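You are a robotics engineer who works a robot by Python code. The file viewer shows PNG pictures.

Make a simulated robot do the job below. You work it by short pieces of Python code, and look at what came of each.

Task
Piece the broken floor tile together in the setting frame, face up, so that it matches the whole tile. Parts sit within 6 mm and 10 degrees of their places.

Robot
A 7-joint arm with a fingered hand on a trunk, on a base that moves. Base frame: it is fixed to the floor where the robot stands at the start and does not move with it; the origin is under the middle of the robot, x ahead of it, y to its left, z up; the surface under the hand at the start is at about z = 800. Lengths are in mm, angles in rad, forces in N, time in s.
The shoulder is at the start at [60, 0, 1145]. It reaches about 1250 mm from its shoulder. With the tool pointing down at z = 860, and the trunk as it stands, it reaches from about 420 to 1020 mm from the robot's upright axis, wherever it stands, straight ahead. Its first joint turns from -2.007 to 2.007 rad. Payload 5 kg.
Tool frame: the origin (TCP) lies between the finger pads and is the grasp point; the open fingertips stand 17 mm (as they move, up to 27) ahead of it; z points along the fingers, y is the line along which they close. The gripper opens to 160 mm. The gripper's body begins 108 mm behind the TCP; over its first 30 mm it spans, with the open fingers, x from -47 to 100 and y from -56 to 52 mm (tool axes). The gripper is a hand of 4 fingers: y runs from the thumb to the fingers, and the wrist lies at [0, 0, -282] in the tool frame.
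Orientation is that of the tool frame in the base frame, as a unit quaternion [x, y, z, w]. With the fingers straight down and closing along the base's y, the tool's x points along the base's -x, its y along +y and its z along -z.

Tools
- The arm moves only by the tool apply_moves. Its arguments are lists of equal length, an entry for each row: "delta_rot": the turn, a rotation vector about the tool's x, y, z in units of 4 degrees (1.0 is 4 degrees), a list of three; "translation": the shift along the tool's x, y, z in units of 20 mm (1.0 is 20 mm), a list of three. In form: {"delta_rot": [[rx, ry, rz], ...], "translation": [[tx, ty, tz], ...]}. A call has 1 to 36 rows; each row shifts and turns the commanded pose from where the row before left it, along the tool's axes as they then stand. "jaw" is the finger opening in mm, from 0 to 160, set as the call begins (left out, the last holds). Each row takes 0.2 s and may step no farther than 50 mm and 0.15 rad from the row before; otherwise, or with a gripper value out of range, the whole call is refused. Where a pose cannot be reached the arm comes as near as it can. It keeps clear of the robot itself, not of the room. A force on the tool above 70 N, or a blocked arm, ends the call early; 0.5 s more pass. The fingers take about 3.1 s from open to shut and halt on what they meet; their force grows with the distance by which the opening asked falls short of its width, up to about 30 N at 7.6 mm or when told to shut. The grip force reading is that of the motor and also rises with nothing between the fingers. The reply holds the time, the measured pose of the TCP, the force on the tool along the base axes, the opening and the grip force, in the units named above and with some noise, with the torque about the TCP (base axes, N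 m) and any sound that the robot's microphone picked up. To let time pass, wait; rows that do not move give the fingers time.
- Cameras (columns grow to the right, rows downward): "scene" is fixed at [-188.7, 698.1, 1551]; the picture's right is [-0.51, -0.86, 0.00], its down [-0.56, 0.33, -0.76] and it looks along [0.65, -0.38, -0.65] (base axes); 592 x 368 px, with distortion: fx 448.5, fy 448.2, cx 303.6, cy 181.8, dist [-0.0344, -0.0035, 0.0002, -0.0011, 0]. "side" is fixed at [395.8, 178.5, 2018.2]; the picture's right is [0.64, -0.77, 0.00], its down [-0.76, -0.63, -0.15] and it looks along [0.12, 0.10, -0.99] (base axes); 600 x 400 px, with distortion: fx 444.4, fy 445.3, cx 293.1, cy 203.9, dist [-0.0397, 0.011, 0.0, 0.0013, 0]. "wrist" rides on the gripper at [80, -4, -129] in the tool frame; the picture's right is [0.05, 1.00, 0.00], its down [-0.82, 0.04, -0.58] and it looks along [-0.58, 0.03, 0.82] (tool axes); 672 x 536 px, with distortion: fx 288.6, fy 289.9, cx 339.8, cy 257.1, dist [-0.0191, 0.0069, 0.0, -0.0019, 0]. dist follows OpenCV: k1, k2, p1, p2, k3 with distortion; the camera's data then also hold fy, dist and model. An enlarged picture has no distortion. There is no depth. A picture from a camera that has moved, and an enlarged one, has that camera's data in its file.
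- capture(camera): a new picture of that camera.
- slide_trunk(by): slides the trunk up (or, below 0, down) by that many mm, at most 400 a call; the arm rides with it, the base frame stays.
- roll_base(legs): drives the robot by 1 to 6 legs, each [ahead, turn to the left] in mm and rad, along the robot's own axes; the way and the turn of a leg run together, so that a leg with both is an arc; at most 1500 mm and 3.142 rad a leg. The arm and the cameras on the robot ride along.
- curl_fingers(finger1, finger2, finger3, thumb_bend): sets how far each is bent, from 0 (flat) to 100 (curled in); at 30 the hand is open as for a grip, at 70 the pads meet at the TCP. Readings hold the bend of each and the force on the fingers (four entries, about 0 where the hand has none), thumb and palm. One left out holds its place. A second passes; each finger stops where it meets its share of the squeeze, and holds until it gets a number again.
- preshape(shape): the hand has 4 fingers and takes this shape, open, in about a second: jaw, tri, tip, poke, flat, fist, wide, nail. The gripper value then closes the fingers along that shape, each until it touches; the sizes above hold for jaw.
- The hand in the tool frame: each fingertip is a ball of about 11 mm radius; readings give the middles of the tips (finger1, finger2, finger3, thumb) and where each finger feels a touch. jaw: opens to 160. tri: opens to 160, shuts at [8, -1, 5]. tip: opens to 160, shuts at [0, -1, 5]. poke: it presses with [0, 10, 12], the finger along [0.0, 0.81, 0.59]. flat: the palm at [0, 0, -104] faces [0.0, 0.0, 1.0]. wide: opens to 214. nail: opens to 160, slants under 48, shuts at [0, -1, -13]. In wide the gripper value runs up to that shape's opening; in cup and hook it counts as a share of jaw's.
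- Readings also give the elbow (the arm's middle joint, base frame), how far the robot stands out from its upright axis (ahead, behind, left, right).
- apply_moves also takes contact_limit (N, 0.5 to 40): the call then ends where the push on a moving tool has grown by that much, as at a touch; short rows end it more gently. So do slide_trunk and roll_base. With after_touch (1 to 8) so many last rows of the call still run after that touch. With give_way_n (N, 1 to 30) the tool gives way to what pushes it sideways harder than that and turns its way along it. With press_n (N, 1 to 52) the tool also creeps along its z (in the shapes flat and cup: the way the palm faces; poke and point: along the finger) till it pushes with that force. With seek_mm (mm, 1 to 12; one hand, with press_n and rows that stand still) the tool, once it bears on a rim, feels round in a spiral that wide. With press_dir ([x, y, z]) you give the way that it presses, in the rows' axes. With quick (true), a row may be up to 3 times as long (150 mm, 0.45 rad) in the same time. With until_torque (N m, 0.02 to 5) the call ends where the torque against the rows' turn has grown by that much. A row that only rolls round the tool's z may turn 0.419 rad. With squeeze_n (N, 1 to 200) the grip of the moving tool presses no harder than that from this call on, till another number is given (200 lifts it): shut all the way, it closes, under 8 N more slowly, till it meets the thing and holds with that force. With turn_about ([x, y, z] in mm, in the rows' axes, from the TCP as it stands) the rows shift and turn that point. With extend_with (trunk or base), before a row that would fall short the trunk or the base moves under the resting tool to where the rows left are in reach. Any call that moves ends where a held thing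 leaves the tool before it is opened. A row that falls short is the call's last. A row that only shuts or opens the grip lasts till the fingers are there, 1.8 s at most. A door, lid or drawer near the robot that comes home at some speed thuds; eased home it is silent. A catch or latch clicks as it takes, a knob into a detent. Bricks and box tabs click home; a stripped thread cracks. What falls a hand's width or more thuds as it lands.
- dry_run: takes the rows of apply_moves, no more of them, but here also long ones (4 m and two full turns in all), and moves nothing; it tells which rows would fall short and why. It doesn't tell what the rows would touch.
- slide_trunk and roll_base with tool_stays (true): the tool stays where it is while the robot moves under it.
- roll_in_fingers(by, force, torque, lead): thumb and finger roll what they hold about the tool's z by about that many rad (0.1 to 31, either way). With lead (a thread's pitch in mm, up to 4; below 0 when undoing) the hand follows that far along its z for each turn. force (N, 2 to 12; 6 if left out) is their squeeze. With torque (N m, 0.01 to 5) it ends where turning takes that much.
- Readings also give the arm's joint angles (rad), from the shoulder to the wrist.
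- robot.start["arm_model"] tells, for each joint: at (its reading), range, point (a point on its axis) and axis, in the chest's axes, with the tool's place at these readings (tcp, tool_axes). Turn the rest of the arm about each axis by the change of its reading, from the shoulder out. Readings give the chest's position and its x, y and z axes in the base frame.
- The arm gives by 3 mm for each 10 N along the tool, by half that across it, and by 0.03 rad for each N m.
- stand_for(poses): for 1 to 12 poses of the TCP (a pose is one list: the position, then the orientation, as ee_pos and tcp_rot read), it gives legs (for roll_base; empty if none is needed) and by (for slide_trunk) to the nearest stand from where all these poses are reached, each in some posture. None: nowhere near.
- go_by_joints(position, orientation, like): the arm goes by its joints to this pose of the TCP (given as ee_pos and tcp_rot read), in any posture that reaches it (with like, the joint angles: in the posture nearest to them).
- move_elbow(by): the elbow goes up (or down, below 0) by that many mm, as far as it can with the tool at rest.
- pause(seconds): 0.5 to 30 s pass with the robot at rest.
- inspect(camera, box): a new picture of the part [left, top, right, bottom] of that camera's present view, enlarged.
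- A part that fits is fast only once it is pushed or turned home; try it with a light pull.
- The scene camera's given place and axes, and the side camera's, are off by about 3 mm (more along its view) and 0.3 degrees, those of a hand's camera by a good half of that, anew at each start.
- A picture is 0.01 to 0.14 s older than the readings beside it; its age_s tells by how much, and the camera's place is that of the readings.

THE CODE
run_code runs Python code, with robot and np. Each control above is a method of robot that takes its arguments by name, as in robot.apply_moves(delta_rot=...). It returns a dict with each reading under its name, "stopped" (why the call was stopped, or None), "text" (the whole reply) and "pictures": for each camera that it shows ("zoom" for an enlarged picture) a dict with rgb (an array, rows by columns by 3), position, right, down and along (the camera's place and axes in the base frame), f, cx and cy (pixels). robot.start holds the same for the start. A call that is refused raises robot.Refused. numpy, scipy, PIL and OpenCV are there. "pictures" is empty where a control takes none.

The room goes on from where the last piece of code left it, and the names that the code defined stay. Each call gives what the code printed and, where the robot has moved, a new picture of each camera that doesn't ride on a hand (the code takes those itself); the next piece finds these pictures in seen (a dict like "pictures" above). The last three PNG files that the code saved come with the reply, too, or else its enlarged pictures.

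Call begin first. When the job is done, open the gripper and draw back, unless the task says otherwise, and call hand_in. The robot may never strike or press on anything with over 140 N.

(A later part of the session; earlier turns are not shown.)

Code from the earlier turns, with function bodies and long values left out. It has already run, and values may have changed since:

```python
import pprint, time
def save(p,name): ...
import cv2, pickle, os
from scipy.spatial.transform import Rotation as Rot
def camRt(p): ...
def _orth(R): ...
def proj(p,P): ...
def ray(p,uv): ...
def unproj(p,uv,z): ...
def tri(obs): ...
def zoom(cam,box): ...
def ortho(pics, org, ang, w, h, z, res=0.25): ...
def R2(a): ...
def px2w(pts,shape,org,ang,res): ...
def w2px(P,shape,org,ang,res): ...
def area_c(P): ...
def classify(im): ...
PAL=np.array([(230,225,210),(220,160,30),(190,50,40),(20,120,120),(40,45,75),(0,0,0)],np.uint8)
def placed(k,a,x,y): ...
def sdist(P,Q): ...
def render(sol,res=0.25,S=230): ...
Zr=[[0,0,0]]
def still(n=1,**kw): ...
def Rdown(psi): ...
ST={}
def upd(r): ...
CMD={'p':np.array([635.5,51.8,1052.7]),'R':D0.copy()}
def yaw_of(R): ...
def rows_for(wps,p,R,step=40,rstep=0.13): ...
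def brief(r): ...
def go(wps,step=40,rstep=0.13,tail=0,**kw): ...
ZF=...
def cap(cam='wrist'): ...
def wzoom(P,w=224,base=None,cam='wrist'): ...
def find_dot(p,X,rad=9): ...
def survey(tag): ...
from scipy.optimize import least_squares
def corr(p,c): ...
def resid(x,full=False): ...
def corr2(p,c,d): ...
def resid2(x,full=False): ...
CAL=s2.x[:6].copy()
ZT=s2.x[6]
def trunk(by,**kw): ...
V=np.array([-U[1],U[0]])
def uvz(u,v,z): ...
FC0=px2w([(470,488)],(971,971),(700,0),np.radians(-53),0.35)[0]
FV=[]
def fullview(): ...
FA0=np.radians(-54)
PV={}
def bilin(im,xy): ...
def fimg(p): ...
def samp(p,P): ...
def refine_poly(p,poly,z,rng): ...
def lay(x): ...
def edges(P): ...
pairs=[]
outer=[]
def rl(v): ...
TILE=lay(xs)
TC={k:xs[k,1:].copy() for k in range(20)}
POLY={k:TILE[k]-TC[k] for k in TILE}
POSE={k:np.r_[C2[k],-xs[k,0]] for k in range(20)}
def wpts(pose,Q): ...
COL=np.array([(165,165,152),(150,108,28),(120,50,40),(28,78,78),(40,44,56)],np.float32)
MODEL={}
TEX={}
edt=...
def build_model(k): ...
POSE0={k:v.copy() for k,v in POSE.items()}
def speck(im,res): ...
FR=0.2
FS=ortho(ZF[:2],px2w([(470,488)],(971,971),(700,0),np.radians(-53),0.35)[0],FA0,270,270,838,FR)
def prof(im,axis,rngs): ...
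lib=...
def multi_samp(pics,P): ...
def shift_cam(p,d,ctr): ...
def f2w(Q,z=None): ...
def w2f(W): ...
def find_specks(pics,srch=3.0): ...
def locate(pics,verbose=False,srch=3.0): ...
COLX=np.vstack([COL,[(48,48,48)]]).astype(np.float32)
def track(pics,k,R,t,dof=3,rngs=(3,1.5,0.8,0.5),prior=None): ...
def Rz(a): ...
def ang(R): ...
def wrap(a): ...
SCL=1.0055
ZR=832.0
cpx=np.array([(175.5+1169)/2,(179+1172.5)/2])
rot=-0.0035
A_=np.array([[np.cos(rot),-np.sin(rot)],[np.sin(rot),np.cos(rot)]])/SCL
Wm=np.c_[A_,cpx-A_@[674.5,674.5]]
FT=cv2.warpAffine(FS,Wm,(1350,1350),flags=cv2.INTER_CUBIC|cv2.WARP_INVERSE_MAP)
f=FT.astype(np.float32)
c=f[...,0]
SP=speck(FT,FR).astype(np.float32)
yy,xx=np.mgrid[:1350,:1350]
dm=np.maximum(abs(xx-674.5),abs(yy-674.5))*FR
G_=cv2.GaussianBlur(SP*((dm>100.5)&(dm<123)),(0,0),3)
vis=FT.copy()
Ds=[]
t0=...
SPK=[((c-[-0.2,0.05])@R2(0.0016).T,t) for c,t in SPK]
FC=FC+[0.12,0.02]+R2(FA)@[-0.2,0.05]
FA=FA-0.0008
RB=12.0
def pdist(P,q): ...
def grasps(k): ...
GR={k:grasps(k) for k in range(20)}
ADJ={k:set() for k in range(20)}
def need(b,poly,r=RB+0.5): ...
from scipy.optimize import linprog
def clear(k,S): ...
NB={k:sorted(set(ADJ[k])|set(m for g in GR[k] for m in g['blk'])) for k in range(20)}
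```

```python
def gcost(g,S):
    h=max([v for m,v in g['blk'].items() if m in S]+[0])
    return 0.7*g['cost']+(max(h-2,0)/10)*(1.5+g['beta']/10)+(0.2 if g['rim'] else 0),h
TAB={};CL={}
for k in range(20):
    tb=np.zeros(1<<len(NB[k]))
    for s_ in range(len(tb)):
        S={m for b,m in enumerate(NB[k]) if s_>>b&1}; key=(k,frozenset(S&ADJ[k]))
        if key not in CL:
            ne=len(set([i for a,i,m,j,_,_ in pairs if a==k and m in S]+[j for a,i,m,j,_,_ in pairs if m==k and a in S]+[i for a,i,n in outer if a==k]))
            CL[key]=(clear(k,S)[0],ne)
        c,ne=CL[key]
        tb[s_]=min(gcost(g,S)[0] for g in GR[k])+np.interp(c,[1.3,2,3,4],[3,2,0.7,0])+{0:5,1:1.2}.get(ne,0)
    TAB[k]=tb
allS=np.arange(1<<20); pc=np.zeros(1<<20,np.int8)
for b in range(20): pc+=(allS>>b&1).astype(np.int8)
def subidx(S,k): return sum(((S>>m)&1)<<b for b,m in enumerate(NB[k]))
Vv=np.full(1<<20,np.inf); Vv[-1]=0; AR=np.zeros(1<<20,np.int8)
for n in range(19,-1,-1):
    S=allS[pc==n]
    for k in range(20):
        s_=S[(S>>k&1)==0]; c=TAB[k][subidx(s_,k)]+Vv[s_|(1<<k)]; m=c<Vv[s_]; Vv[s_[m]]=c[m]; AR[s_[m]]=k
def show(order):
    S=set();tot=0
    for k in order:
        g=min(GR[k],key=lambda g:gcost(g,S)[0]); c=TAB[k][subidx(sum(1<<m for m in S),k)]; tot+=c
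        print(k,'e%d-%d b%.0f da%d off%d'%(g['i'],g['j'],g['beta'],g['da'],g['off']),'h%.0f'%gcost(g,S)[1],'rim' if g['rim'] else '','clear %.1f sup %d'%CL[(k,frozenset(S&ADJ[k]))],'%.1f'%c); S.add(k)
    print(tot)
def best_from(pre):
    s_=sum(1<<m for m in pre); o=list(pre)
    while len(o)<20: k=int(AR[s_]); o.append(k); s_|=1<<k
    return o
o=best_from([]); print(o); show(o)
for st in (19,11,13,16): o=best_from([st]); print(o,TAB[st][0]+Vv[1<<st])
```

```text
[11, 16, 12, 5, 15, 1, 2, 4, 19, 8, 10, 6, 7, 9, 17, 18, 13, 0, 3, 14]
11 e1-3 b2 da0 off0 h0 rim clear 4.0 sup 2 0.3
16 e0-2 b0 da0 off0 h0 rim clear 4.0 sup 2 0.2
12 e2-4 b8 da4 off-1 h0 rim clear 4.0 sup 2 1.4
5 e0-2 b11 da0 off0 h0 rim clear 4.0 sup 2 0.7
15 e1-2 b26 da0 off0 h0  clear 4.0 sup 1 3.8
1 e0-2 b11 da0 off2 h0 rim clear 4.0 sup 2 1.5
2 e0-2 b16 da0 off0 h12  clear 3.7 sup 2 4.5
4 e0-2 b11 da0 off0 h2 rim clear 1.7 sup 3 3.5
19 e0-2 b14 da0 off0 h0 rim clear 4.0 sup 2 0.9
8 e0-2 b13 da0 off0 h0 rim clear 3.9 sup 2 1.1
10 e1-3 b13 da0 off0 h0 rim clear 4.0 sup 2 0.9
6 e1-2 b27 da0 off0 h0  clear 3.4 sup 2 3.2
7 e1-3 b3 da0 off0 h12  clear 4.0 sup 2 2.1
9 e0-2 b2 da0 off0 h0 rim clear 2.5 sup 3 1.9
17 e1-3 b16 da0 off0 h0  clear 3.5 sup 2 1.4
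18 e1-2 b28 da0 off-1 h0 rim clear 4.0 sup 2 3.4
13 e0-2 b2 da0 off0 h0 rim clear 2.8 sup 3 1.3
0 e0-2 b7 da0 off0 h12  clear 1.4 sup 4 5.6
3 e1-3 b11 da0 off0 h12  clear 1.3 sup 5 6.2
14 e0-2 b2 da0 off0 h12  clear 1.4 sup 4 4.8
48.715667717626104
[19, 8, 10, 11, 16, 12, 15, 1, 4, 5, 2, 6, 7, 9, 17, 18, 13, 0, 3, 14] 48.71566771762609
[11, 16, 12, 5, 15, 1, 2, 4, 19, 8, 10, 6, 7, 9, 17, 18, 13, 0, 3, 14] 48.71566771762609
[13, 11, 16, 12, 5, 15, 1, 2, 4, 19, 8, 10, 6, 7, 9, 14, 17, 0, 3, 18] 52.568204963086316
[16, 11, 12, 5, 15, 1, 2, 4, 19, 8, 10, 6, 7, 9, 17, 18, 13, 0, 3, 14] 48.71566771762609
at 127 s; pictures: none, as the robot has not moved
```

```python
W0=robot.start['pictures']['wrist']; Rt0=_orth(np.array(robot.start['arm_model']['tool_axes']).T)
RCT=_orth(camRt(W0)[0])@Rt0; PCT=Rt0.T@(W0['position']-np.array(robot.start['ee_pos'])); print(RCT,PCT)
def tool_of(praw):
    R,C=camRt(praw); Rt=_orth(R).T@RCT; return Rt,C-Rt@PCT
BOX=[(20,0),(224,0),(428,0),(20,150),(224,150),(428,150),(224,260)]
def view(frame=True,verbose=False,boxes=None):
    raw=[zoom('wrist',[x,y,x+224,y+178]) for x,y in (boxes or BOX)]
    Rt,pt=tool_of(raw[0]); pics=[corr(p,CAL) for p in raw]; n=0; d=np.zeros(6)
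    if frame:
        pics,d,ctr,n,med=locate(pics,verbose); Q=Rot.from_rotvec(d[:3]).as_matrix(); Rt=Q@Rt; pt=ctr+Q@(pt-ctr)+d[3:]
    return dict(pics=pics,R=Rt,p=pt,n=n,d=d)
def safe_go(p,R,zs=930,**kw):
    p=np.asarray(p,float); wps=[]
    if CMD['p'][2]<zs: wps.append((np.r_[CMD['p'][:2],zs],CMD['R']))
    y0=CMD.get('yaw',31); y1=kw.pop('yaw')
    a=np.r_[CMD['p'][:2],max(zs,CMD['p'][2])]; b=np.r_[p[:2],max(zs,p[2])]
    n=max(1,int(np.ceil(abs(y1-y0)/120)))
    for i in range(1,n+1): wps.append((a+(b-a)*i/n,Rdown(y0+(y1-y0)*i/n)))
    wps.append((p,R)); CMD['yaw']=y1
    return go(wps,**kw)
r=safe_go(f2w([0,0],870),Rdown(36),yaw=36,jaw=30,tail=2); print(brief(r),r['fingertips'])
t0=time.time(); v=view(verbose=True); print(v['p'],time.time()-t0)
r=go([(f2w([0,0],850),Rdown(36))],tail=1); print(brief(r))
r=go([(f2w([0,0],838),Rdown(36))],step=0.6,contact_limit=2.5); print(r['text'])
v=view(verbose=True); print(v['p']); save(cap(),'a.png')
save(zoom('scene',[320,85,420,150]),'b.png')
```

```text
[[ 5.07247572e-02  9.98712627e-01 -2.96133108e-04]
 [-8.15215272e-01  4.12336071e-02 -5.77688368e-01]
 [-5.76932457e-01  2.95445144e-02  8.16257350e-01]] [  80.08795628   -3.86850604 -128.31155022]
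{'p': [698.1, -0.3, 870.3], 'yaw': 36.0, 'F': [0.0, -0.4, -0.2], 'op': 30.6, 'g': 0.1, 'st': None} [[29.8, 122.3, -12.4], [-0.1, 24.2, 5.9], [-29.5, 124.4, -14.7], [0.2, -28.0, 3.8]]
specks 19 inl 19 med 0.03 [0.9 1.3 0.3] [-0.65  0.68 -0.96]
[697.33548146  -0.99393094 870.66476582] 4.654627323150635
{'p': [697.7, -0.5, 849.1], 'yaw': 36.0, 'F': [0.0, -0.3, -1.0], 'op': 30.6, 'g': 0.1, 'st': None}
time_s: 134.8
ee_pos: [699.9, 0.2, 841.3]
tcp_rot: [-0.309, 0.951, 0.0, 0.0]
force: [1.1, 0.0, 1.3]
wrist_torque: [-0.03, 0.02, -0.01]
opening: 30.6
gripper_force: 0.0
shape: tip
bend: [3.0, 63.0, 2.0, 62.0]
finger forces: [0.0, 0.0, 0.0, 0.0, 0.7, 0.0]
fingertips: [[29.8, 122.3, -12.4], [-0.1, 24.2, 5.9], [-29.5, 124.4, -14.7], [0.2, -28.0, 3.8]]
touch: [-, -, -, [1.3, -32.3, 18.6]]
joint angles: [0.475, 0.826, 0.627, 1.873, -0.74, 0.691, -1.604]
elbow: [419.0, -154.6, 1458.8]
joints allow a turn about the tool's z of: [6.109, -1.745]
trunk travel left (down, up): [-500.0, 490.0]
robot x, y, heading: [0.7, -2.9, -0.004]
stands out: [768.0, 310.0, 350.0, 350.0]
chest position: [-0.7, 0.4, 1145.2]
chest axes: [[1.0, 0.0, -0.0001], [0.0, 1.0, 0.0], [0.0001, 0.0, 1.0]]
stopped in row 17: the force on the tool changed by as much as was asked; the commanded pose now lies on the row's line, as far along as the tool got
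specks 10 inl 10 med 0.03 [ 0.4 -2.1 -0.5] [ 0.85  0.15 -0.09]
[ 6.98424620e+02 -7.06593086e-01  8.41765419e+02]
at 135 s; pictures: scene, side, a.png, b.png
```

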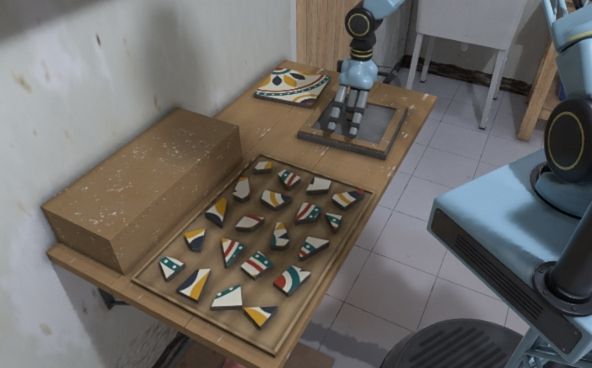

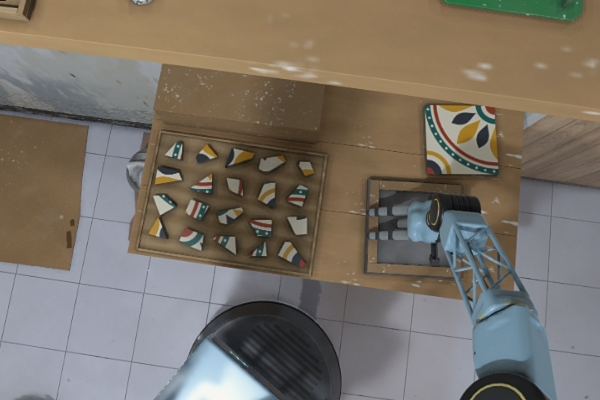

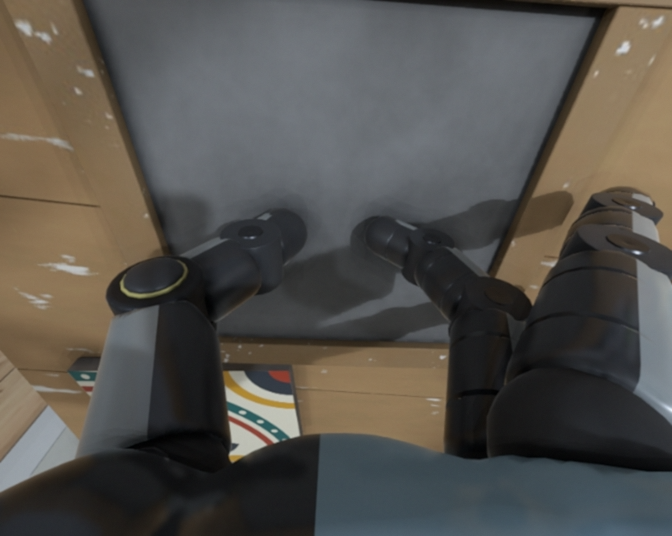

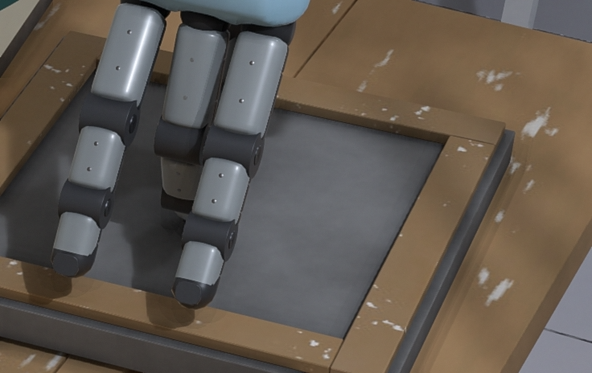

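```python
def resync():
    CMD['p']=ST['p'].copy()
r=go([(f2w([0,0],860),Rdown(36))],tail=1); print(brief(r))
r=go([(f2w([0,-112],860),Rdown(36))],tail=1); print(brief(r))
r=go([(f2w([0,-112],842),Rdown(36))],step=0.6,contact_limit=2.5); print(brief(r),r.get('touch'),r['finger forces'])
v=view(verbose=True); print(v['p'])
save(zoom('scene',[350,90,450,156]),'b.png')
r=go([(f2w([0,-112],865),Rdown(36))],tail=1); print(brief(r))
r=go([(f2w([0,-30],865),Rdown(36)),(f2w([0,-30],848),Rdown(36))],tail=1,jaw=50); print(brief(r),r['fingertips'])
r=go([(f2w([0,-30],836),Rdown(36))],step=0.6,contact_limit=2.5); print(brief(r),r.get('touch'),r['finger forces'])
v=view(verbose=True); print(v['p'])
r=still(4,press_n=6); upd(r); print(brief(r),r.get('touch'),r['finger forces'],r['fingertips']); v=view(verbose=True); print(v['p']); resync()
save(wzoom(v['p']+[0,0,-10],224),'a.png')
r=go([(f2w([0,-30],870),Rdown(36))],tail=1); print(brief(r))
```

```text
{'p': [698.0, -0.2, 861.8], 'yaw': 36.0, 'F': [0.0, 0.4, -0.1], 'op': 29.8, 'g': 0.1, 'st': None}
{'p': [607.3, -66.5, 861.4], 'yaw': 36.0, 'F': [0.7, -0.2, -1.2], 'op': 30.3, 'g': 0.0, 'st': None}
{'p': [606.5, -66.7, 847.9], 'yaw': 36.0, 'F': [-1.4, 0.8, -0.5], 'op': 30.5, 'g': 0.0, 'st': "stopped in row 21: the force on the tool changed by as much as was asked; the commanded pose now lies on the row's line, as far along as the tool got"} [None, None, None, [1.5, -30.9, 19.6]] [0.1, 0.0, 0.0, 0.1, 0.5, 0.1]
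specks 25 inl 25 med 0.02 [ 0.7  1.1 -0.4] [ 1.47  0.69 -0.17]
[606.11844369 -65.73795076 848.55916836]
{'p': [608.0, -64.5, 864.4], 'yaw': 36.0, 'F': [-0.1, -0.4, -0.1], 'op': 30.5, 'g': 0.0, 'st': None}
{'p': [675.6, -15.4, 848.5], 'yaw': 36.0, 'F': [0.2, -0.3, -0.1], 'op': 49.9, 'g': 0.0, 'st': None} [[29.8, 122.3, -12.4], [-0.3, 36.0, 5.7], [-29.5, 124.4, -14.7], [0.2, -37.5, 4.1]]
{'p': [673.5, -17.1, 842.5], 'yaw': 36.0, 'F': [0.1, -0.9, 0.7], 'op': 50.2, 'g': 0.0, 'st': "stopped in row 16: the force on the tool changed by as much as was asked; the commanded pose now lies on the row's line, as far along as the tool got"} [None, [1.6, 34.8, 19.2], None, None] [0.0, 0.3, 0.0, 0.1, 0.3, 0.1]
specks 25 inl 25 med 0.03 [-0.7 -0.1  0.7] [-0.39 -0.    0.34]
[673.62172008 -16.70730625 841.39888857]
{'p': [673.5, -17.1, 842.3], 'yaw': 36.0, 'F': [-0.7, 0.1, 7.2], 'op': 50.5, 'g': 0.1, 'st': None} [None, [-0.1, 35.0, 18.2], None, [1.2, -41.5, 17.5]] [0.0, 4.7, 0.1, 0.0, 1.1, 0.0] [[29.8, 122.3, -12.4], [-0.3, 36.0, 5.7], [-29.5, 124.4, -14.7], [0.2, -37.5, 4.1]]
specks 25 inl 25 med 0.03 [-0.9 -0.3  0.7] [-0.33 -0.01  0.28]
[673.65222278 -16.68907671 841.14438674]
{'p': [676.8, -16.4, 868.1], 'yaw': 36.0, 'F': [0.7, 0.5, 0.6], 'op': 50.5, 'g': 0.1, 'st': None}
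at 149 s; pictures: scene, side, b.png, a.png
```

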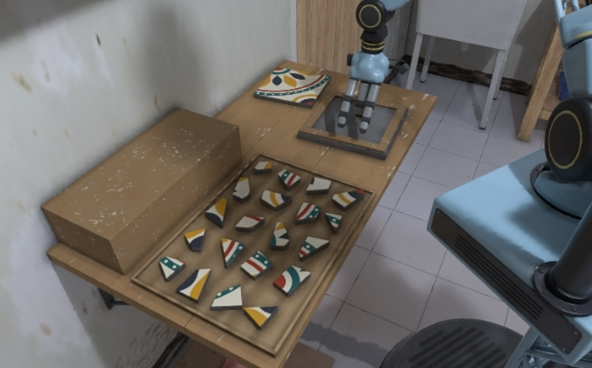

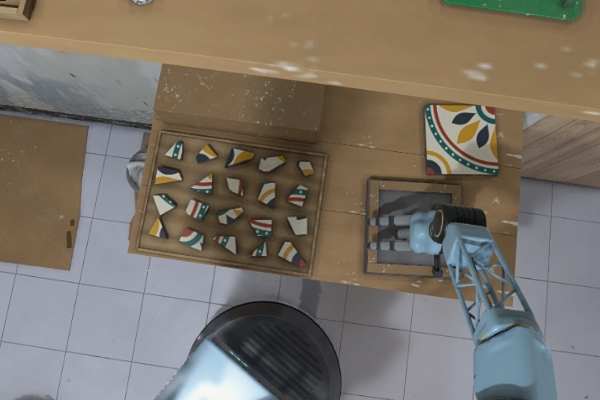

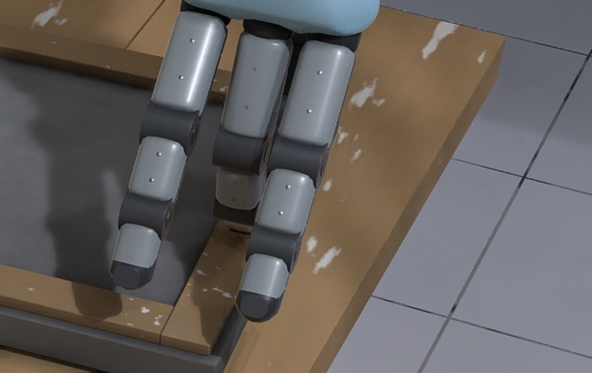

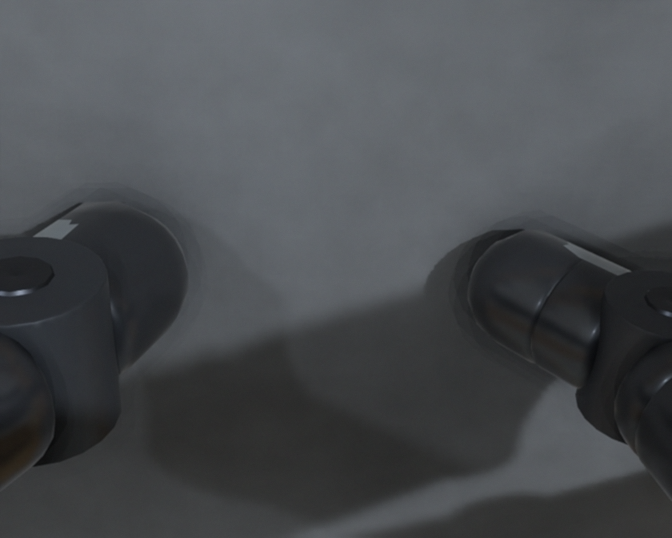

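```python
lib2=r'''
ZF_=825.0; TH=14.0; TIP=16.5   # frame floor, thickness, TCP height over a touched surface
def gaxis(g,flip):
    a,b=(g['b2'],g['b1']) if flip else (g['b1'],g['b2'])   # a: finger, b: thumb
    y=(a-b)/np.linalg.norm(a-b); return (a+b)/2+y*0.5,np.degrees(np.arctan2(y[1],y[0]))-90
def inrange(y,lo,hi):
    y=(y-lo)%360+lo; return y if y<=hi else None
def options(k,g):
    out=[]
    for flip in (0,1):
        c,a=gaxis(g,flip); yp=inrange(a+np.degrees(POSE[k][2]),-190,150); yq=inrange(a+np.degrees(FA),-215,105)
        if yp is None or yq is None: continue
        w=wpts(POSE[k],c); R=Rdown(yp)[:2,:2]
        hull=np.array([(42,137),(-42,137),(15,-g['w']/2-48),(-15,-g['w']/2-48),(50,-56),(-47,-56)])@R.T+w
        cam=np.array([(104,20),(104,-28)])@R.T+w
        out.append(dict(flip=flip,yp=yp,yq=yq,vmax=(hull@V).max(),vcam=(cam@V).max()))
    return out
def piece_view(k,t,w=200,b=None):
    raw=wzoom(t,w,b); Rt,pt=tool_of(raw); return dict(pics=[corr(raw,CAL)],R=Rt,p=pt)
def overlay(v,items,name=None,pic=None):
    p=pic or v['pics'][0]; im=np.ascontiguousarray(np.clip(p['rgb']*1.25,0,255).astype(np.uint8))
    for k,R,t,col in items:
        Q=np.c_[POLY[k],np.zeros(len(POLY[k]))]@R.T+t
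        cv2.polylines(im,[np.round(proj(p,Q)*16).astype(np.int32)],True,col,1,cv2.LINE_AA,shift=4)
    if name: save(im,name)
    return im
def nudge_to(p_true,yaw_true,v,**kw):
    """move by the error that view v measures"""
    dp=np.asarray(p_true)-v['p']; dy=(yaw_true-yaw_of(v['R'])+180)%360-180
    CMD['yaw']+=dy
    return go([(CMD['p']+dp,Rdown(CMD['yaw']))],**kw)
def approach(k,g,o,extra=14):
    c,a=gaxis(g,o['flip']); H.clear(); H.update(k=k,g=g,o=o,c=c,a=a)
    zt=ZT; w=wpts(POSE[k],c)
    r=safe_go(np.r_[w,zt+45],Rdown(o['yp']),zs=905 if o['vcam']<780 and o['vmax']<780 else 905,yaw=o['yp'],jaw=float(g['w']+extra),tail=2)
    if r['stopped']: raise RuntimeError(r['stopped'])
    b=cap(); t=np.r_[POSE[k][:2],zt]; v=piece_view(k,t,170,b)
    R,t,q,e=track(v['pics'],k,Rz(POSE[k][2]),t,dof=4,rngs=(5,3,1.5,0.8,0.5)); print('hover',q.__round__(2),round(e,2),(t-np.r_[POSE[k][:2],zt]).round(1),round(np.degrees(wrap(ang(R)-POSE[k][2])),1))
    if q<0.5: overlay(v,[(k,R,t,(255,0,255))],'a.png'); raise RuntimeError('poor track')
    POSE[k]=np.r_[t[:2],ang(R)]; w=wpts(POSE[k],c); CMD['yaw']=o['yp']
    r=go([(np.r_[(w+CMD['p'][:2])/2,zt+8],Rdown(o['yp']))],step=12,tail=1)
    if r['stopped']: raise RuntimeError(r['stopped'])
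    return align_pick()
def pick_err():
    k=H['k']; t=np.r_[POSE[k][:2],ZT]; v=piece_view(k,t,200)
    R,t,q,e=track(v['pics'],k,Rz(POSE[k][2]),t,dof=4,rngs=(4,2,1,0.5))
    w=wpts(np.r_[t[:2],ang(R)],H['c']); tg=np.r_[w,t[2]-TH+TIP]; yw=H['a']+np.degrees(ang(R))
    el=v['R'].T@(tg-v['p']); dy=(yw-yaw_of(v['R'])+180)%360-180
    print(' pick err (tool x,y,z)',el.round(1),'yaw',round(dy,1),'q',round(q,2)); H.update(v=v,R=R,t=t)
    if q<0.35: overlay(v,[(k,R,t,(255,0,255))],'a.png'); raise RuntimeError('poor track')
    return v,tg,yw,el,dy
def align_pick(c=0.8):
    for it in range(4):
        v,tg,yw,el,dy=pick_err()
        if abs(el[0])<1.0 and abs(el[1])<2.0 and el[2]<c+1.0 and abs(dy)<2: break
        if it==3: break
        r=nudge_to(tg+[0,0,c],yw,v,step=1.5,contact_limit=4,tail=1)
        if r['stopped']: print('  touched',r.get('touch'))
    overlay(v,[(H['k'],H['R'],H['t'],(255,0,255))],'a.png')
H={}
'''
exec(lib2); open('lib2.py','w').write(lib2)
def go(wps,step=40,rstep=0.13,tail=0,**kw):
    W,T,p,R=rows_for(wps,CMD['p'],CMD['R'],step,rstep)
    W+=Zr*tail;T+=Zr*tail
    for i in range(0,len(W),36):
        r=upd(robot.apply_moves(delta_rot=W[i:i+36],translation=T[i:i+36],**kw))
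        if r['stopped']:
            CMD['p']=ST['p'].copy(); CMD['R']=ST['R'].copy() if abs(Rot.from_matrix(ST['R'].T@R).magnitude())>0.01 else R; return r
    CMD['p']=p;CMD['R']=R
    return r
g=GR[11][0]; print(g); os_=options(11,g); print(os_)
```

```text
{'i': 1, 'j': 3, 'b1': array([-36.61261529,  -0.8356935 ]), 'b2': array([37.85691529,  1.77420888]), 'c1': array([-24.61264543,  -0.86258905]), 'c2': array([25.88827039,  0.90729534]), 'beta': np.float64(2.1356165407647625), 'da': 0, 'off': 0, 'mg': np.float64(18.7826373694236), 'cost': np.float64(0.09129931140133019), 'w': np.float64(50.515250628569106), 'blk': {4: np.float64(12.5)}, 'rim': np.True_}
[{'flip': 0, 'yp': np.float64(-165.89001983271987), 'yq': np.float64(37.961362988383996), 'vmax': np.float64(622.4758149719398), 'vcam': np.float64(666.0114873995024)}, {'flip': 1, 'yp': np.float64(14.10998016728007), 'yq': np.float64(-142.038637011616), 'vmax': np.float64(638.6448143666188), 'vcam': np.float64(464.9499838728018)}]
at 149 s; pictures: none, as the robot has not moved
```

```python
approach(11,g,os_[1]); print(brief(ST['r']),ST['r']['fingertips'])
```

```text
hover 0.98 0.02 [ 2.  -2.1  0.6] -0.1
 pick err (tool x,y,z) [-0.3  0.4  1.4] yaw 0.1 q 0.98
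{'p': [359.4, 488.8, 828.4], 'yaw': 13.9, 'F': [0.8, 0.9, -0.3], 'op': 64.1, 'g': 0.0, 'st': None} [[29.8, 122.3, -12.4], [0.1, 42.9, 5.7], [-29.5, 124.4, -14.7], [0.5, -43.9, 4.1]]
at 154 s; pictures: scene, side, a.png
```

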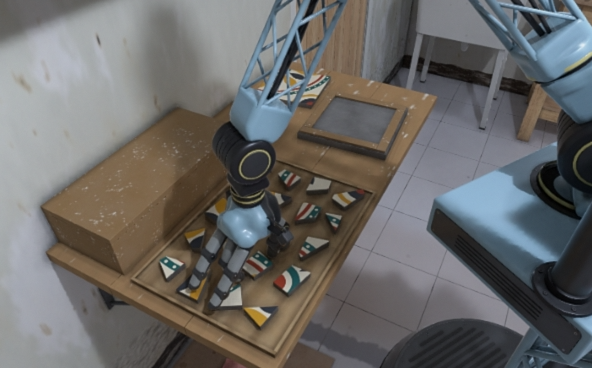

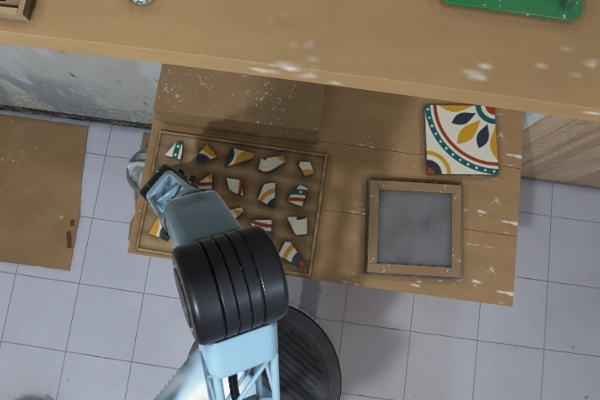

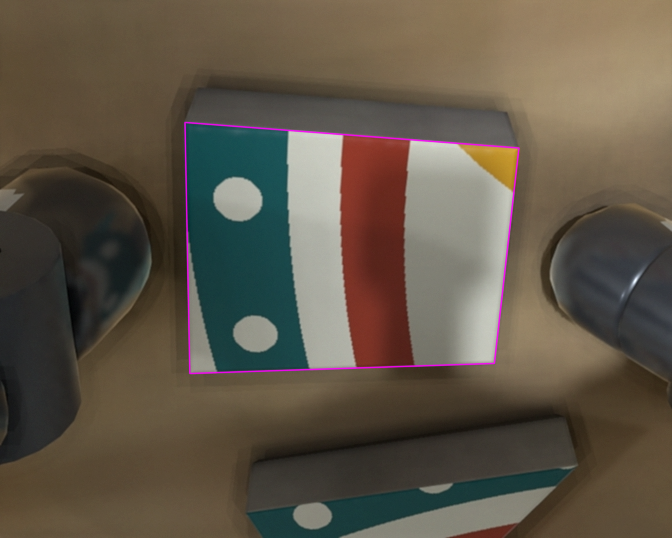

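```python
def inhand(v=None,rngs=(3,1.5,0.8,0.5),tag=''):
    k=H['k']
    if v is None:
        t=ST['R']@H['tl']+ST['p']; v=piece_view(k,t,200)
    R,t,q,e=track(v['pics'],k,v['R']@H['Rl'],v['R']@H['tl']+v['p'],dof=6,rngs=rngs)
    if q<0.35: 
        R,t,q,e=track(v['pics'],k,v['R']@H['Rl'],v['R']@H['tl']+v['p'],dof=6,rngs=(8,6,4,3,2,1,0.5))
    Rl=v['R'].T@R; tl=v['R'].T@(t-v['p'])
    tilt=np.degrees(v['R'].T@np.cross([0,0,1],R[:,2]))[:2]
    print(' inhand',tag,tl.round(1),'moved',(tl-H['tl']).round(1),'tilt xy',tilt.round(1),'turn',np.degrees(Rot.from_matrix(Rl@H['Rl'].T).as_rotvec()[2]).round(1),'q',round(q,2))
    if q<0.3: overlay(v,[(k,R,t,(255,0,255))],'a.png'); raise RuntimeError('poor track')
    H.update(Rl=Rl,tl=tl,R=R,t=t,v=v,tilt=tilt); return v
def grip(n=8):
    v=H['v']; H['Rl']=v['R'].T@H['R']; H['tl']=v['R'].T@(H['t']-v['p'])
    r=upd(still(3,jaw=0,squeeze_n=n)); 
    for i in range(3):
        if min(r['finger forces'][1],r['finger forces'][4])>n*0.5: break
        r=upd(still(3))
    print(brief(r),r['finger forces'],r.get('touch'),r['fingertips'][1::2]); return r
r=grip(8); inhand(tag='gripped')
r=go([(CMD['p']+[0,0,25],CMD['R'])],step=5,tail=1); print(brief(r),r['finger forces'],r.get('touch'))
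v=inhand(tag='lifted')
r=upd(robot.pause(seconds=5)); v=inhand(tag='5s'); overlay(v,[(H['k'],H['R'],H['t'],(255,0,255))],'a.png')
save(wzoom(ST['p'],100,cam='scene'),'b.png')
```

```text
{'p': [358.8, 489.4, 831.7], 'yaw': 14.1, 'F': [-1.2, 1.4, 2.7], 'op': 46.4, 'g': 8.2, 'st': None} [0.5, 7.1, 3.0, 0.0, 6.7, 0.0] [[29.6, 108.8, 7.5], [-0.4, 25.4, 5.6], [-32.1, 107.1, 7.8], [-0.1, -26.4, 6.1]] [[0.1, 32.4, 6.8], [-0.2, -36.0, 4.9]]
 inhand gripped [-0.8 -0.3  3.6] moved [-0.   0.4 -0.3] tilt xy [-0.5  0.1] turn 0.1 q 0.9
{'p': [359.8, 488.4, 854.5], 'yaw': 14.0, 'F': [0.4, 0.1, -1.0], 'op': 46.2, 'g': 7.5, 'st': None} [0.0, 7.0, 0.0, 0.0, 6.8, 0.0] [None, [-0.1, 24.3, 5.3], None, [0.5, -26.4, 5.7]]
 inhand lifted [-0.8 -0.3  3.7] moved [-0. -0.  0.] tilt xy [-0.   0.1] turn -0.0 q 0.89
 inhand 5s [-0.8 -0.3  3.7] moved [ 0. -0. -0.] tilt xy [-0.   0.1] turn 0.0 q 0.89
at 163 s; pictures: scene, side, a.png, b.png
```

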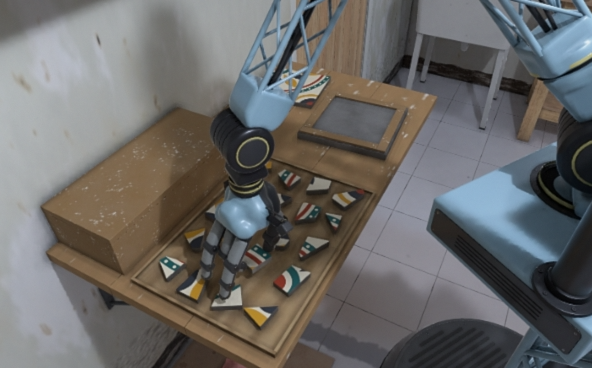

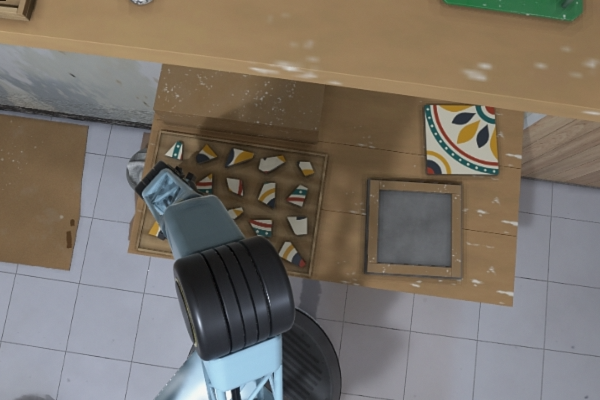

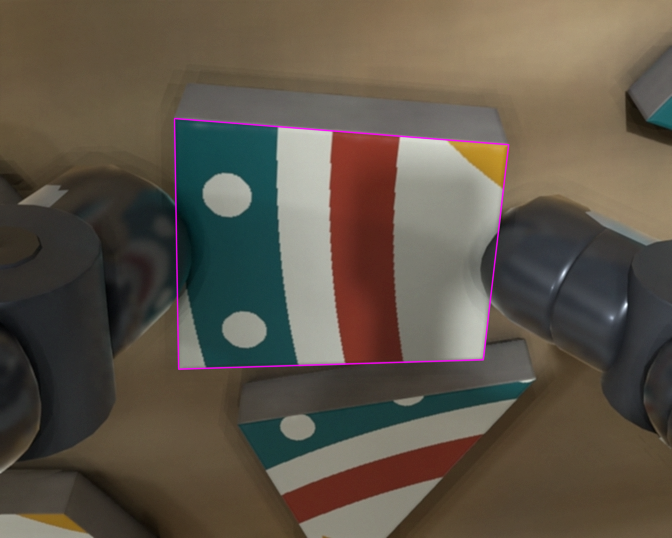

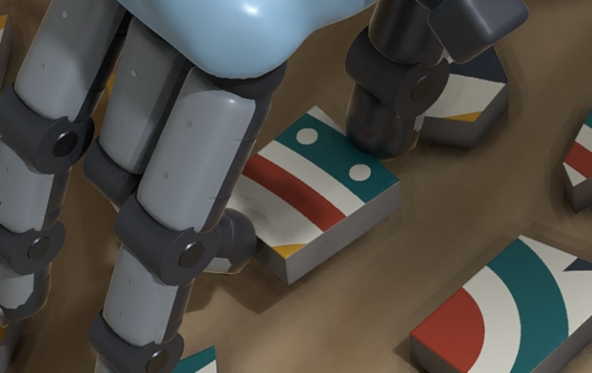

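```python
print(ST['r']['text'])
r=go([(CMD['p']+[0,0,60],CMD['R'])],step=15,tail=1); print(brief(r),r['fingertips'],r['bend'])
save(wzoom(uvz(-300,570,826),130,cam='scene'),'a.png'); save(cap(),'b.png')
```

```text
time_s: 162.6
ee_pos: [359.7, 488.3, 854.4]
tcp_rot: [-0.122, 0.993, -0.001, -0.001]
force: [0.5, -0.3, -0.1]
mean force: [0.0, -0.13, -0.7]
wrist_torque: [0.01, 0.0, 0.01]
opening: 46.2
gripper_force: 8.3
shape: tip
bend: [25.0, 59.0, 27.0, 58.0]
finger forces: [0.0, 7.0, 0.0, 0.0, 6.8, 0.0]
fingertips: [[29.9, 95.3, 3.7], [0.1, 32.4, 6.8], [-29.8, 95.2, 4.4], [-0.2, -36.0, 4.9]]
touch: [-, [-0.2, 25.3, 5.6], -, [0.3, -25.7, 6.6]]
joint angles: [-0.602, 0.686, 0.518, 2.049, -0.623, 0.567, -0.251]
elbow: [332.2, 212.0, 1504.4]
trunk travel left (down, up): [-500.0, 490.0]
robot x, y, heading: [0.7, -2.9, -0.004]
stands out: [433.0, 310.0, 603.0, 350.0]
chest position: [0.1, 0.0, 1143.8]
chest axes: [[1.0, 0.0, -0.0001], [0.0, 1.0, -0.0003], [0.0001, 0.0003, 1.0]]
{'p': [359.8, 488.2, 915.9], 'yaw': 14.0, 'F': [-0.2, -0.9, -1.2], 'op': 46.2, 'g': 7.9, 'st': None} [[29.9, 95.3, 3.7], [0.1, 32.4, 6.8], [-29.9, 94.5, 3.9], [-0.2, -36.0, 4.9]] [25.0, 59.0, 27.0, 58.0]
at 164 s; pictures: scene, side, a.png, b.png
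```

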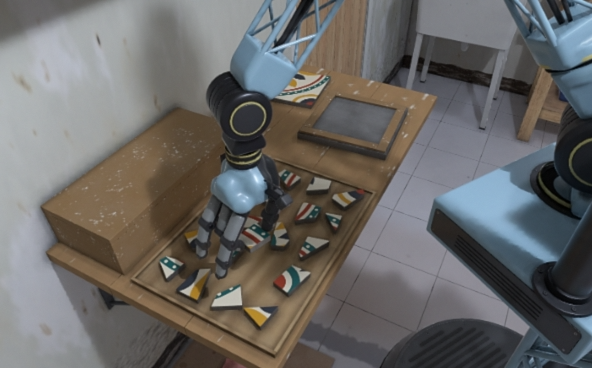

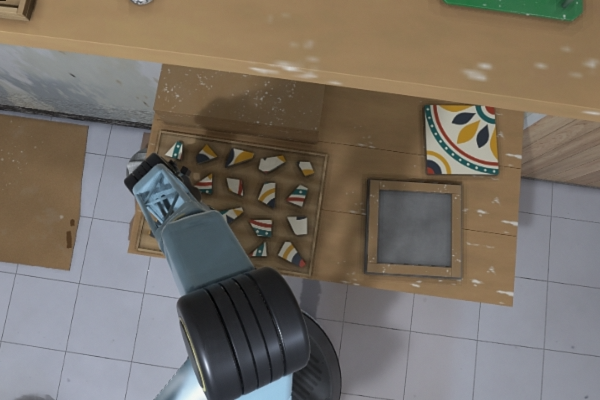

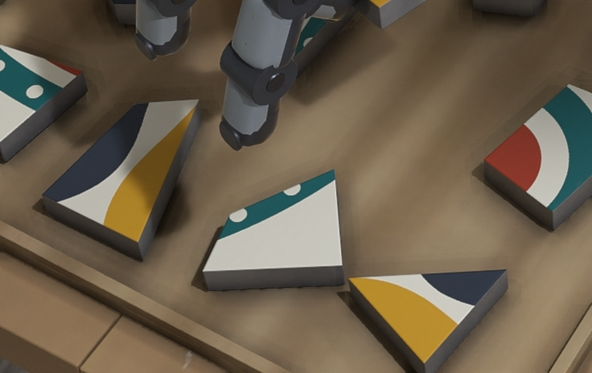

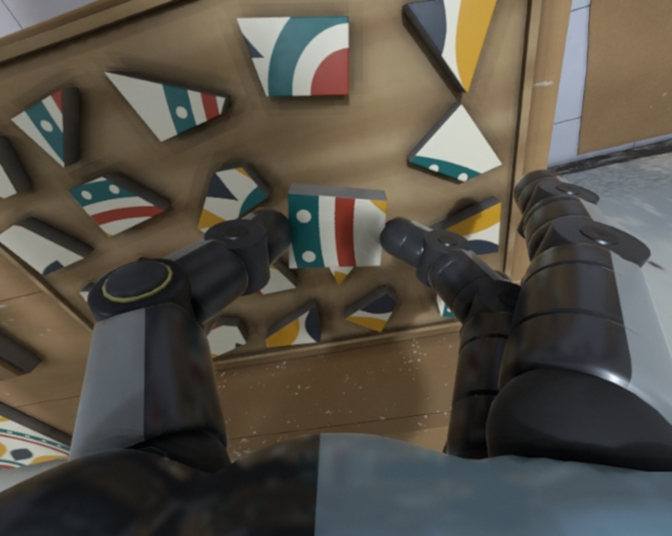

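```python
r=safe_go(f2w([-20,20],862),Rdown(H['o']['yq']),zs=915,yaw=H['o']['yq'],tail=1); print(brief(r),r['joint angles']); inhand(tag='carried')
r=go([(f2w([-20,20],846),CMD['R'])],step=4,tail=1); print(brief(r),r['fingertips'])
r=upd(robot.curl_fingers(finger1=0,finger3=0)); print(r['text']); inhand(tag='curled')
r=upd(robot.pause(seconds=1.5)); print(brief(r),r['fingertips'],r['finger forces'])
v=view(verbose=True); inhand(v); print(H['t'],w2f(H['t']))
```

```text
{'p': [704.7, 30.0, 859.2], 'yaw': -141.9, 'F': [-0.8, -0.4, -0.5], 'op': 46.2, 'g': 7.6, 'st': None} [-0.108, 0.7, -0.079, 1.855, 0.086, 0.59, 0.883]
 inhand carried [-0.8 -0.3  3.7] moved [-0.   0.1  0.1] tilt xy [-0.5 -0.1] turn 0.0 q 0.91
{'p': [705.0, 30.3, 844.8], 'yaw': -141.9, 'F': [0.3, 0.0, 3.2], 'op': 46.2, 'g': 8.3, 'st': None} [[29.9, 95.3, 3.7], [0.1, 32.4, 6.8], [-29.9, 94.5, 3.9], [0.9, -35.0, 3.9]]
time_s: 171.3
ee_pos: [705.1, 30.2, 844.8]
tcp_rot: [0.945, 0.326, 0.001, 0.001]
force: [1.5, 0.4, 3.3]
mean force: [0.17, 0.69, 3.18]
wrist_torque: [0.0, 0.03, 0.0]
opening: 134.9
gripper_force: 8.3
shape: fingers
bend: [13.0, 59.0, 16.0, 58.0]
finger forces: [0.0, 7.8, 0.0, 0.0, 8.2, 0.0]
fingertips: [[30.6, 111.3, -4.4], [0.1, 32.4, 6.8], [-30.2, 108.4, -3.2], [0.9, -35.0, 3.9]]
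touch: [-, [-0.5, 25.1, 6.4], -, [-0.1, -25.1, 4.6]]
joint angles: [-0.105, 0.723, -0.075, 1.854, 0.089, 0.567, 0.88]
elbow: [423.3, 35.5, 1491.7]
trunk travel left (down, up): [-500.0, 490.0]
robot x, y, heading: [0.7, -2.9, -0.004]
stands out: [815.0, 310.0, 350.0, 350.0]
chest position: [0.2, -0.6, 1145.3]
chest axes: [[1.0, 0.0, 0.0], [0.0, 1.0, -0.0001], [0.0, 0.0001, 1.0]]
 inhand curled [-0.7 -0.1  3.2] moved [ 0.1  0.2 -0.6] tilt xy [0.  0.1] turn -0.0 q 0.92
{'p': [705.1, 30.2, 844.8], 'yaw': -141.9, 'F': [1.0, 0.4, 3.2], 'op': 135.2, 'g': 7.2, 'st': None} [[30.6, 111.3, -4.4], [0.1, 32.4, 6.8], [-29.5, 109.3, -3.7], [0.9, -35.0, 3.9]] [0.0, 7.8, 0.0, 0.1, 8.2, 0.1]
specks 19 inl 19 med 0.05 [ 0.5 -1.1  0.4] [-0.52  0.59  0.03]
 inhand  [-0.7 -0.1  3.2] moved [-0. -0.  0.] tilt xy [-0.   0.1] turn -0.0 q 0.92
[703.80112985  30.18447998 841.02662169] [-21.17606078  21.33286427]
at 173 s; pictures: scene, side, 478_zoom.png, 479_zoom.png, 480_zoom.png
```

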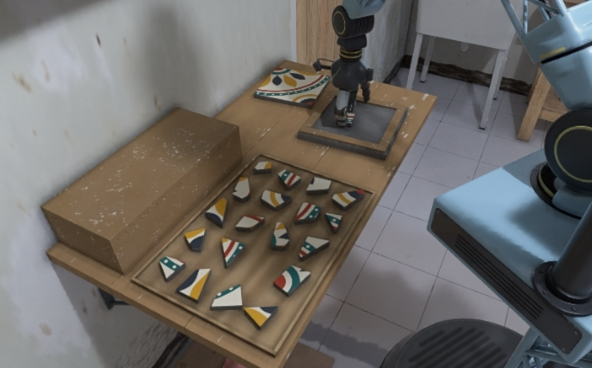

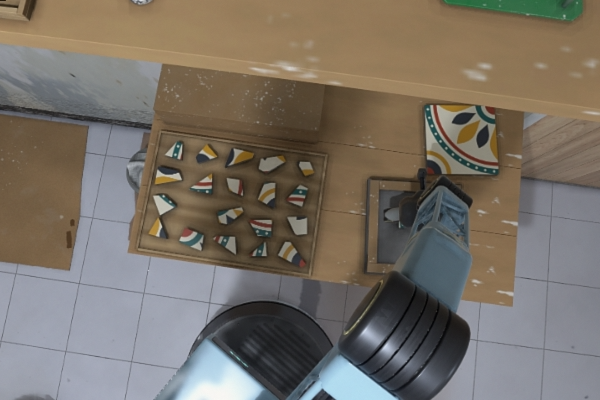

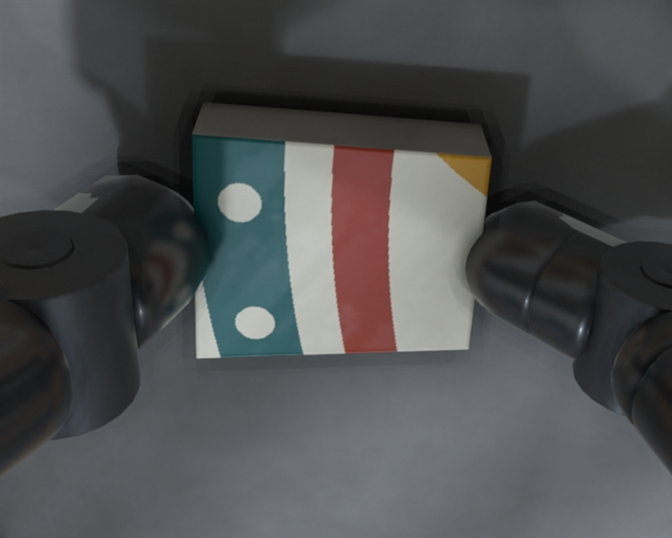

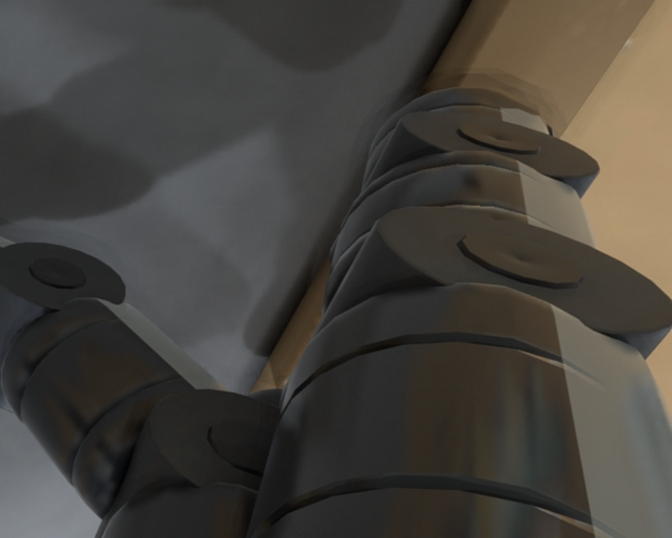

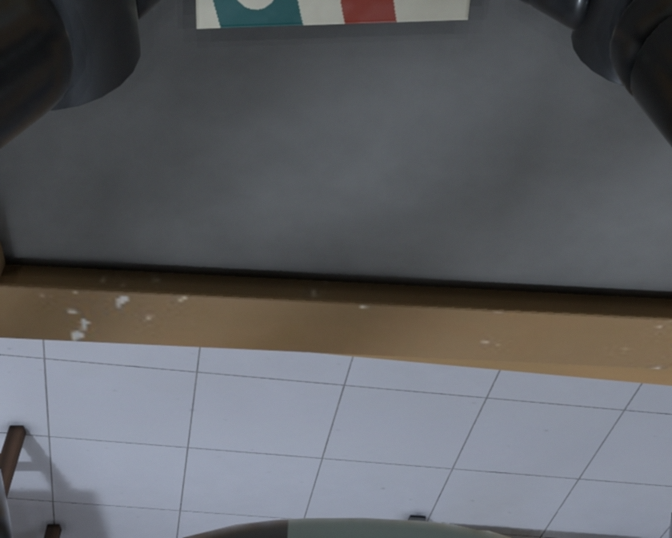

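```python
def fs(r): return dict(shape=r['shape'],op=r['opening'],g=r['gripper_force'],bend=r['bend'],ff=r['finger forces'],tips=r['fingertips'],F=r['force'])
r=upd(robot.curl_fingers(finger1=0,finger3=0)); print(fs(r))
r=upd(robot.curl_fingers(finger1=0,finger3=0)); print(fs(r))
v=inhand(tag='x')
z=wzoom(H['t'],112); vv=dict(pics=[corr(z,CAL)])
overlay(vv,[(11,H['R'],H['t'],(255,0,255)),(11,H['R'],H['t']-[0,0,14],(0,255,0)),(11,H['R'],H['t']-[0,0,16],(255,255,0))],'a.png')
```

```text
{'shape': 'fingers', 'op': 134.8, 'g': 8.2, 'bend': [12.0, 59.0, 8.0, 58.0], 'ff': [0.0, 7.8, 0.0, 0.0, 8.2, 0.0], 'tips': [[29.9, 111.1, -3.4], [0.1, 32.4, 6.8], [-30.2, 118.4, -9.8], [0.9, -35.0, 3.9]], 'F': [0.3, 0.4, 3.2]}
{'shape': 'fingers', 'op': 134.8, 'g': 7.8, 'bend': [12.0, 59.0, 8.0, 58.0], 'ff': [0.0, 7.9, 0.0, 0.1, 8.1, 0.1], 'tips': [[29.9, 111.1, -3.4], [0.1, 32.4, 6.8], [-30.2, 118.4, -9.8], [0.9, -35.0, 3.9]], 'F': [0.1, 0.3, 2.8]}
 inhand x [-0.7 -0.1  3.2] moved [ 0.  0. -0.] tilt xy [0.  0.1] turn -0.0 q 0.92
at 175 s; pictures: scene, side, a.png
```

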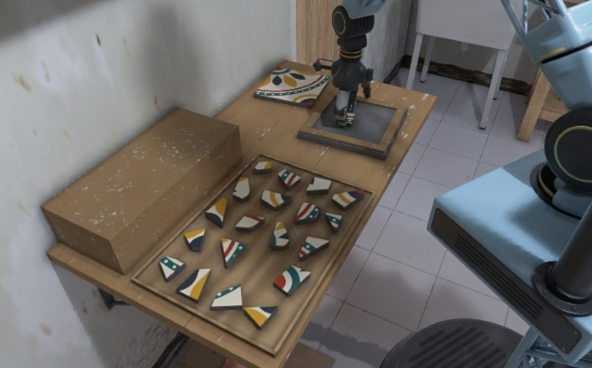

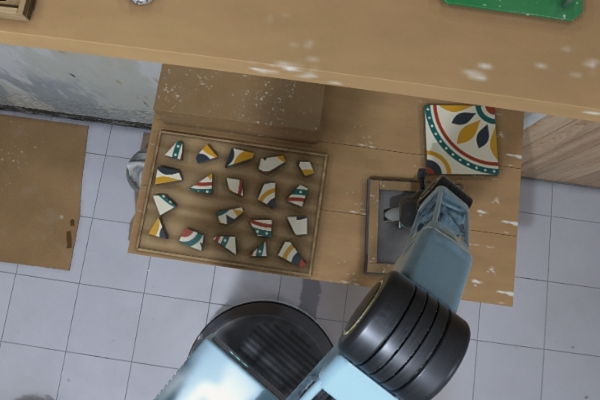

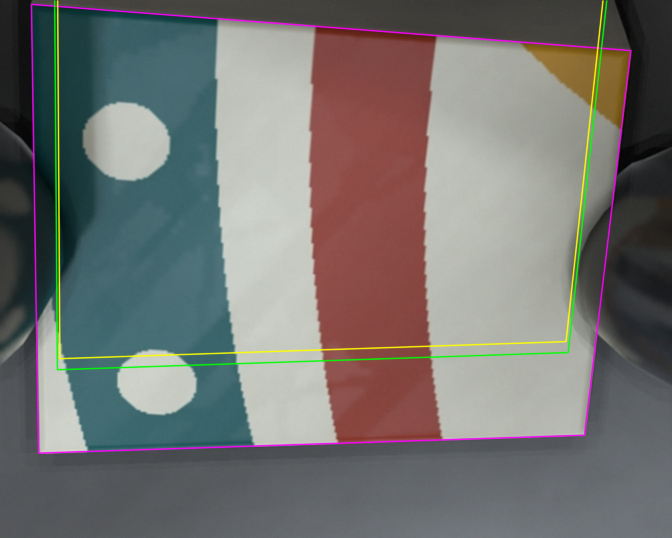

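```python
z=wzoom(H['t']+[0,0,-8],170); vv=dict(pics=[corr(z,CAL)]); Rr,tt,q,e=track(vv['pics'],11,H['R'],H['t'],dof=6)
overlay(vv,[(11,Rr,tt,(255,0,255)),(11,Rr,tt-[0,0,14],(0,255,0)),(11,Rr,tt-[0,0,16],(255,255,0))],'a.png')
r=upd(robot.curl_fingers(finger2=53,thumb_bend=52)); print(fs(r))
r=go([(CMD['p']+[0,0,45],CMD['R'])],step=8,tail=1); print(fs(r))
r=upd(still(6,jaw=60)); print(fs(r))
r=upd(robot.preshape(shape='tip')); print(fs(r))
r=upd(still(8,jaw=40)); print('lim8',fs(r))
r=upd(still(8,jaw=0)); print('lim8',fs(r))
r=upd(still(8,jaw=40,squeeze_n=200)); print('nolim',fs(r))
r=upd(still(8,jaw=0,squeeze_n=14)); print('lim14',fs(r))
r=upd(still(8,jaw=60,squeeze_n=200)); print('nolim',fs(r))
```

```text
{'shape': 'fingers', 'op': 147.0, 'g': 0.0, 'bend': [12.0, 53.0, 8.0, 53.0], 'ff': [0.0, 0.0, 0.1, 0.0, 0.1, 0.1], 'tips': [[29.9, 111.1, -3.4], [0.2, 45.0, 6.5], [-30.2, 118.4, -9.8], [0.2, -47.9, 5.4]], 'F': [0.0, 0.4, 0.6]}
{'shape': 'fingers', 'op': 147.0, 'g': 0.0, 'bend': [12.0, 53.0, 8.0, 53.0], 'ff': [0.1, 0.0, 0.0, 0.0, 0.0, 0.1], 'tips': [[29.9, 111.1, -3.4], [0.2, 45.0, 6.5], [-30.2, 118.4, -9.8], [0.2, -47.9, 5.4]], 'F': [-0.6, 0.2, 1.4]}
{'shape': 'tip', 'op': 60.0, 'g': 0.0, 'bend': [2.0, 55.0, 1.0, 55.0], 'ff': [0.0, 0.1, 0.1, 0.0, 0.1, 0.0], 'tips': [[29.2, 125.0, -15.0], [0.1, 40.5, 7.2], [-29.4, 125.3, -15.0], [0.0, -43.3, 3.5]], 'F': [0.1, -0.2, 0.4]}
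{'shape': 'tip', 'op': 98.5, 'g': 0.1, 'bend': [2.0, 45.0, 1.0, 46.0], 'ff': [0.0, 0.0, 0.0, 0.0, 0.1, 0.0], 'tips': [[29.2, 125.0, -15.0], [-0.4, 61.2, 7.0], [-29.4, 125.3, -15.0], [-0.5, -62.7, 4.4]], 'F': [-0.1, -0.4, -0.3]}
lim8 {'shape': 'tip', 'op': 40.6, 'g': 0.0, 'bend': [2.0, 60.0, 2.0, 60.0], 'ff': [0.0, 0.1, 0.1, 0.0, 0.0, 0.1], 'tips': [[30.1, 122.4, -13.2], [-0.1, 29.9, 5.9], [-30.8, 124.1, -13.6], [0.4, -32.4, 3.3]], 'F': [-0.6, 0.5, 0.3]}
lim8 {'shape': 'tip', 'op': 0.1, 'g': 8.2, 'bend': [19.0, 70.0, 19.0, 70.0], 'ff': [0.0, 0.0, 0.0, 0.0, 0.0, 0.1], 'tips': [[30.5, 102.1, 2.4], [-0.1, 10.4, 6.1], [-30.0, 102.2, 1.2], [-0.6, -9.3, 4.5]], 'F': [-0.2, -0.8, -0.4]}
nolim {'shape': 'tip', 'op': 40.0, 'g': 0.1, 'bend': [1.0, 60.0, 2.0, 60.0], 'ff': [0.0, 0.1, 0.0, 0.1, 0.0, 0.0], 'tips': [[30.8, 125.1, -14.7], [0.3, 31.3, 6.0], [-30.2, 124.3, -14.3], [0.1, -33.0, 3.9]], 'F': [-0.3, -0.5, 0.3]}
lim14 {'shape': 'tip', 'op': 0.0, 'g': 14.4, 'bend': [26.0, 71.0, 20.0, 71.0], 'ff': [0.1, 0.0, 0.0, 0.0, 0.0, 0.0], 'tips': [[30.2, 95.6, 3.0], [-0.7, 7.4, 4.6], [-30.3, 100.8, 3.4], [0.5, -10.3, 2.5]], 'F': [1.2, 0.3, -0.1]}
nolim {'shape': 'tip', 'op': 59.5, 'g': 0.0, 'bend': [2.0, 55.0, 3.0, 55.0], 'ff': [0.1, 0.1, 0.0, 0.0, 0.1, 0.1], 'tips': [[30.5, 123.4, -14.1], [0.2, 41.4, 6.2], [-30.0, 121.7, -13.0], [0.3, -42.6, 4.8]], 'F': [-0.9, 0.0, -0.6]}
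at 196 s; pictures: scene, side, a.png
```

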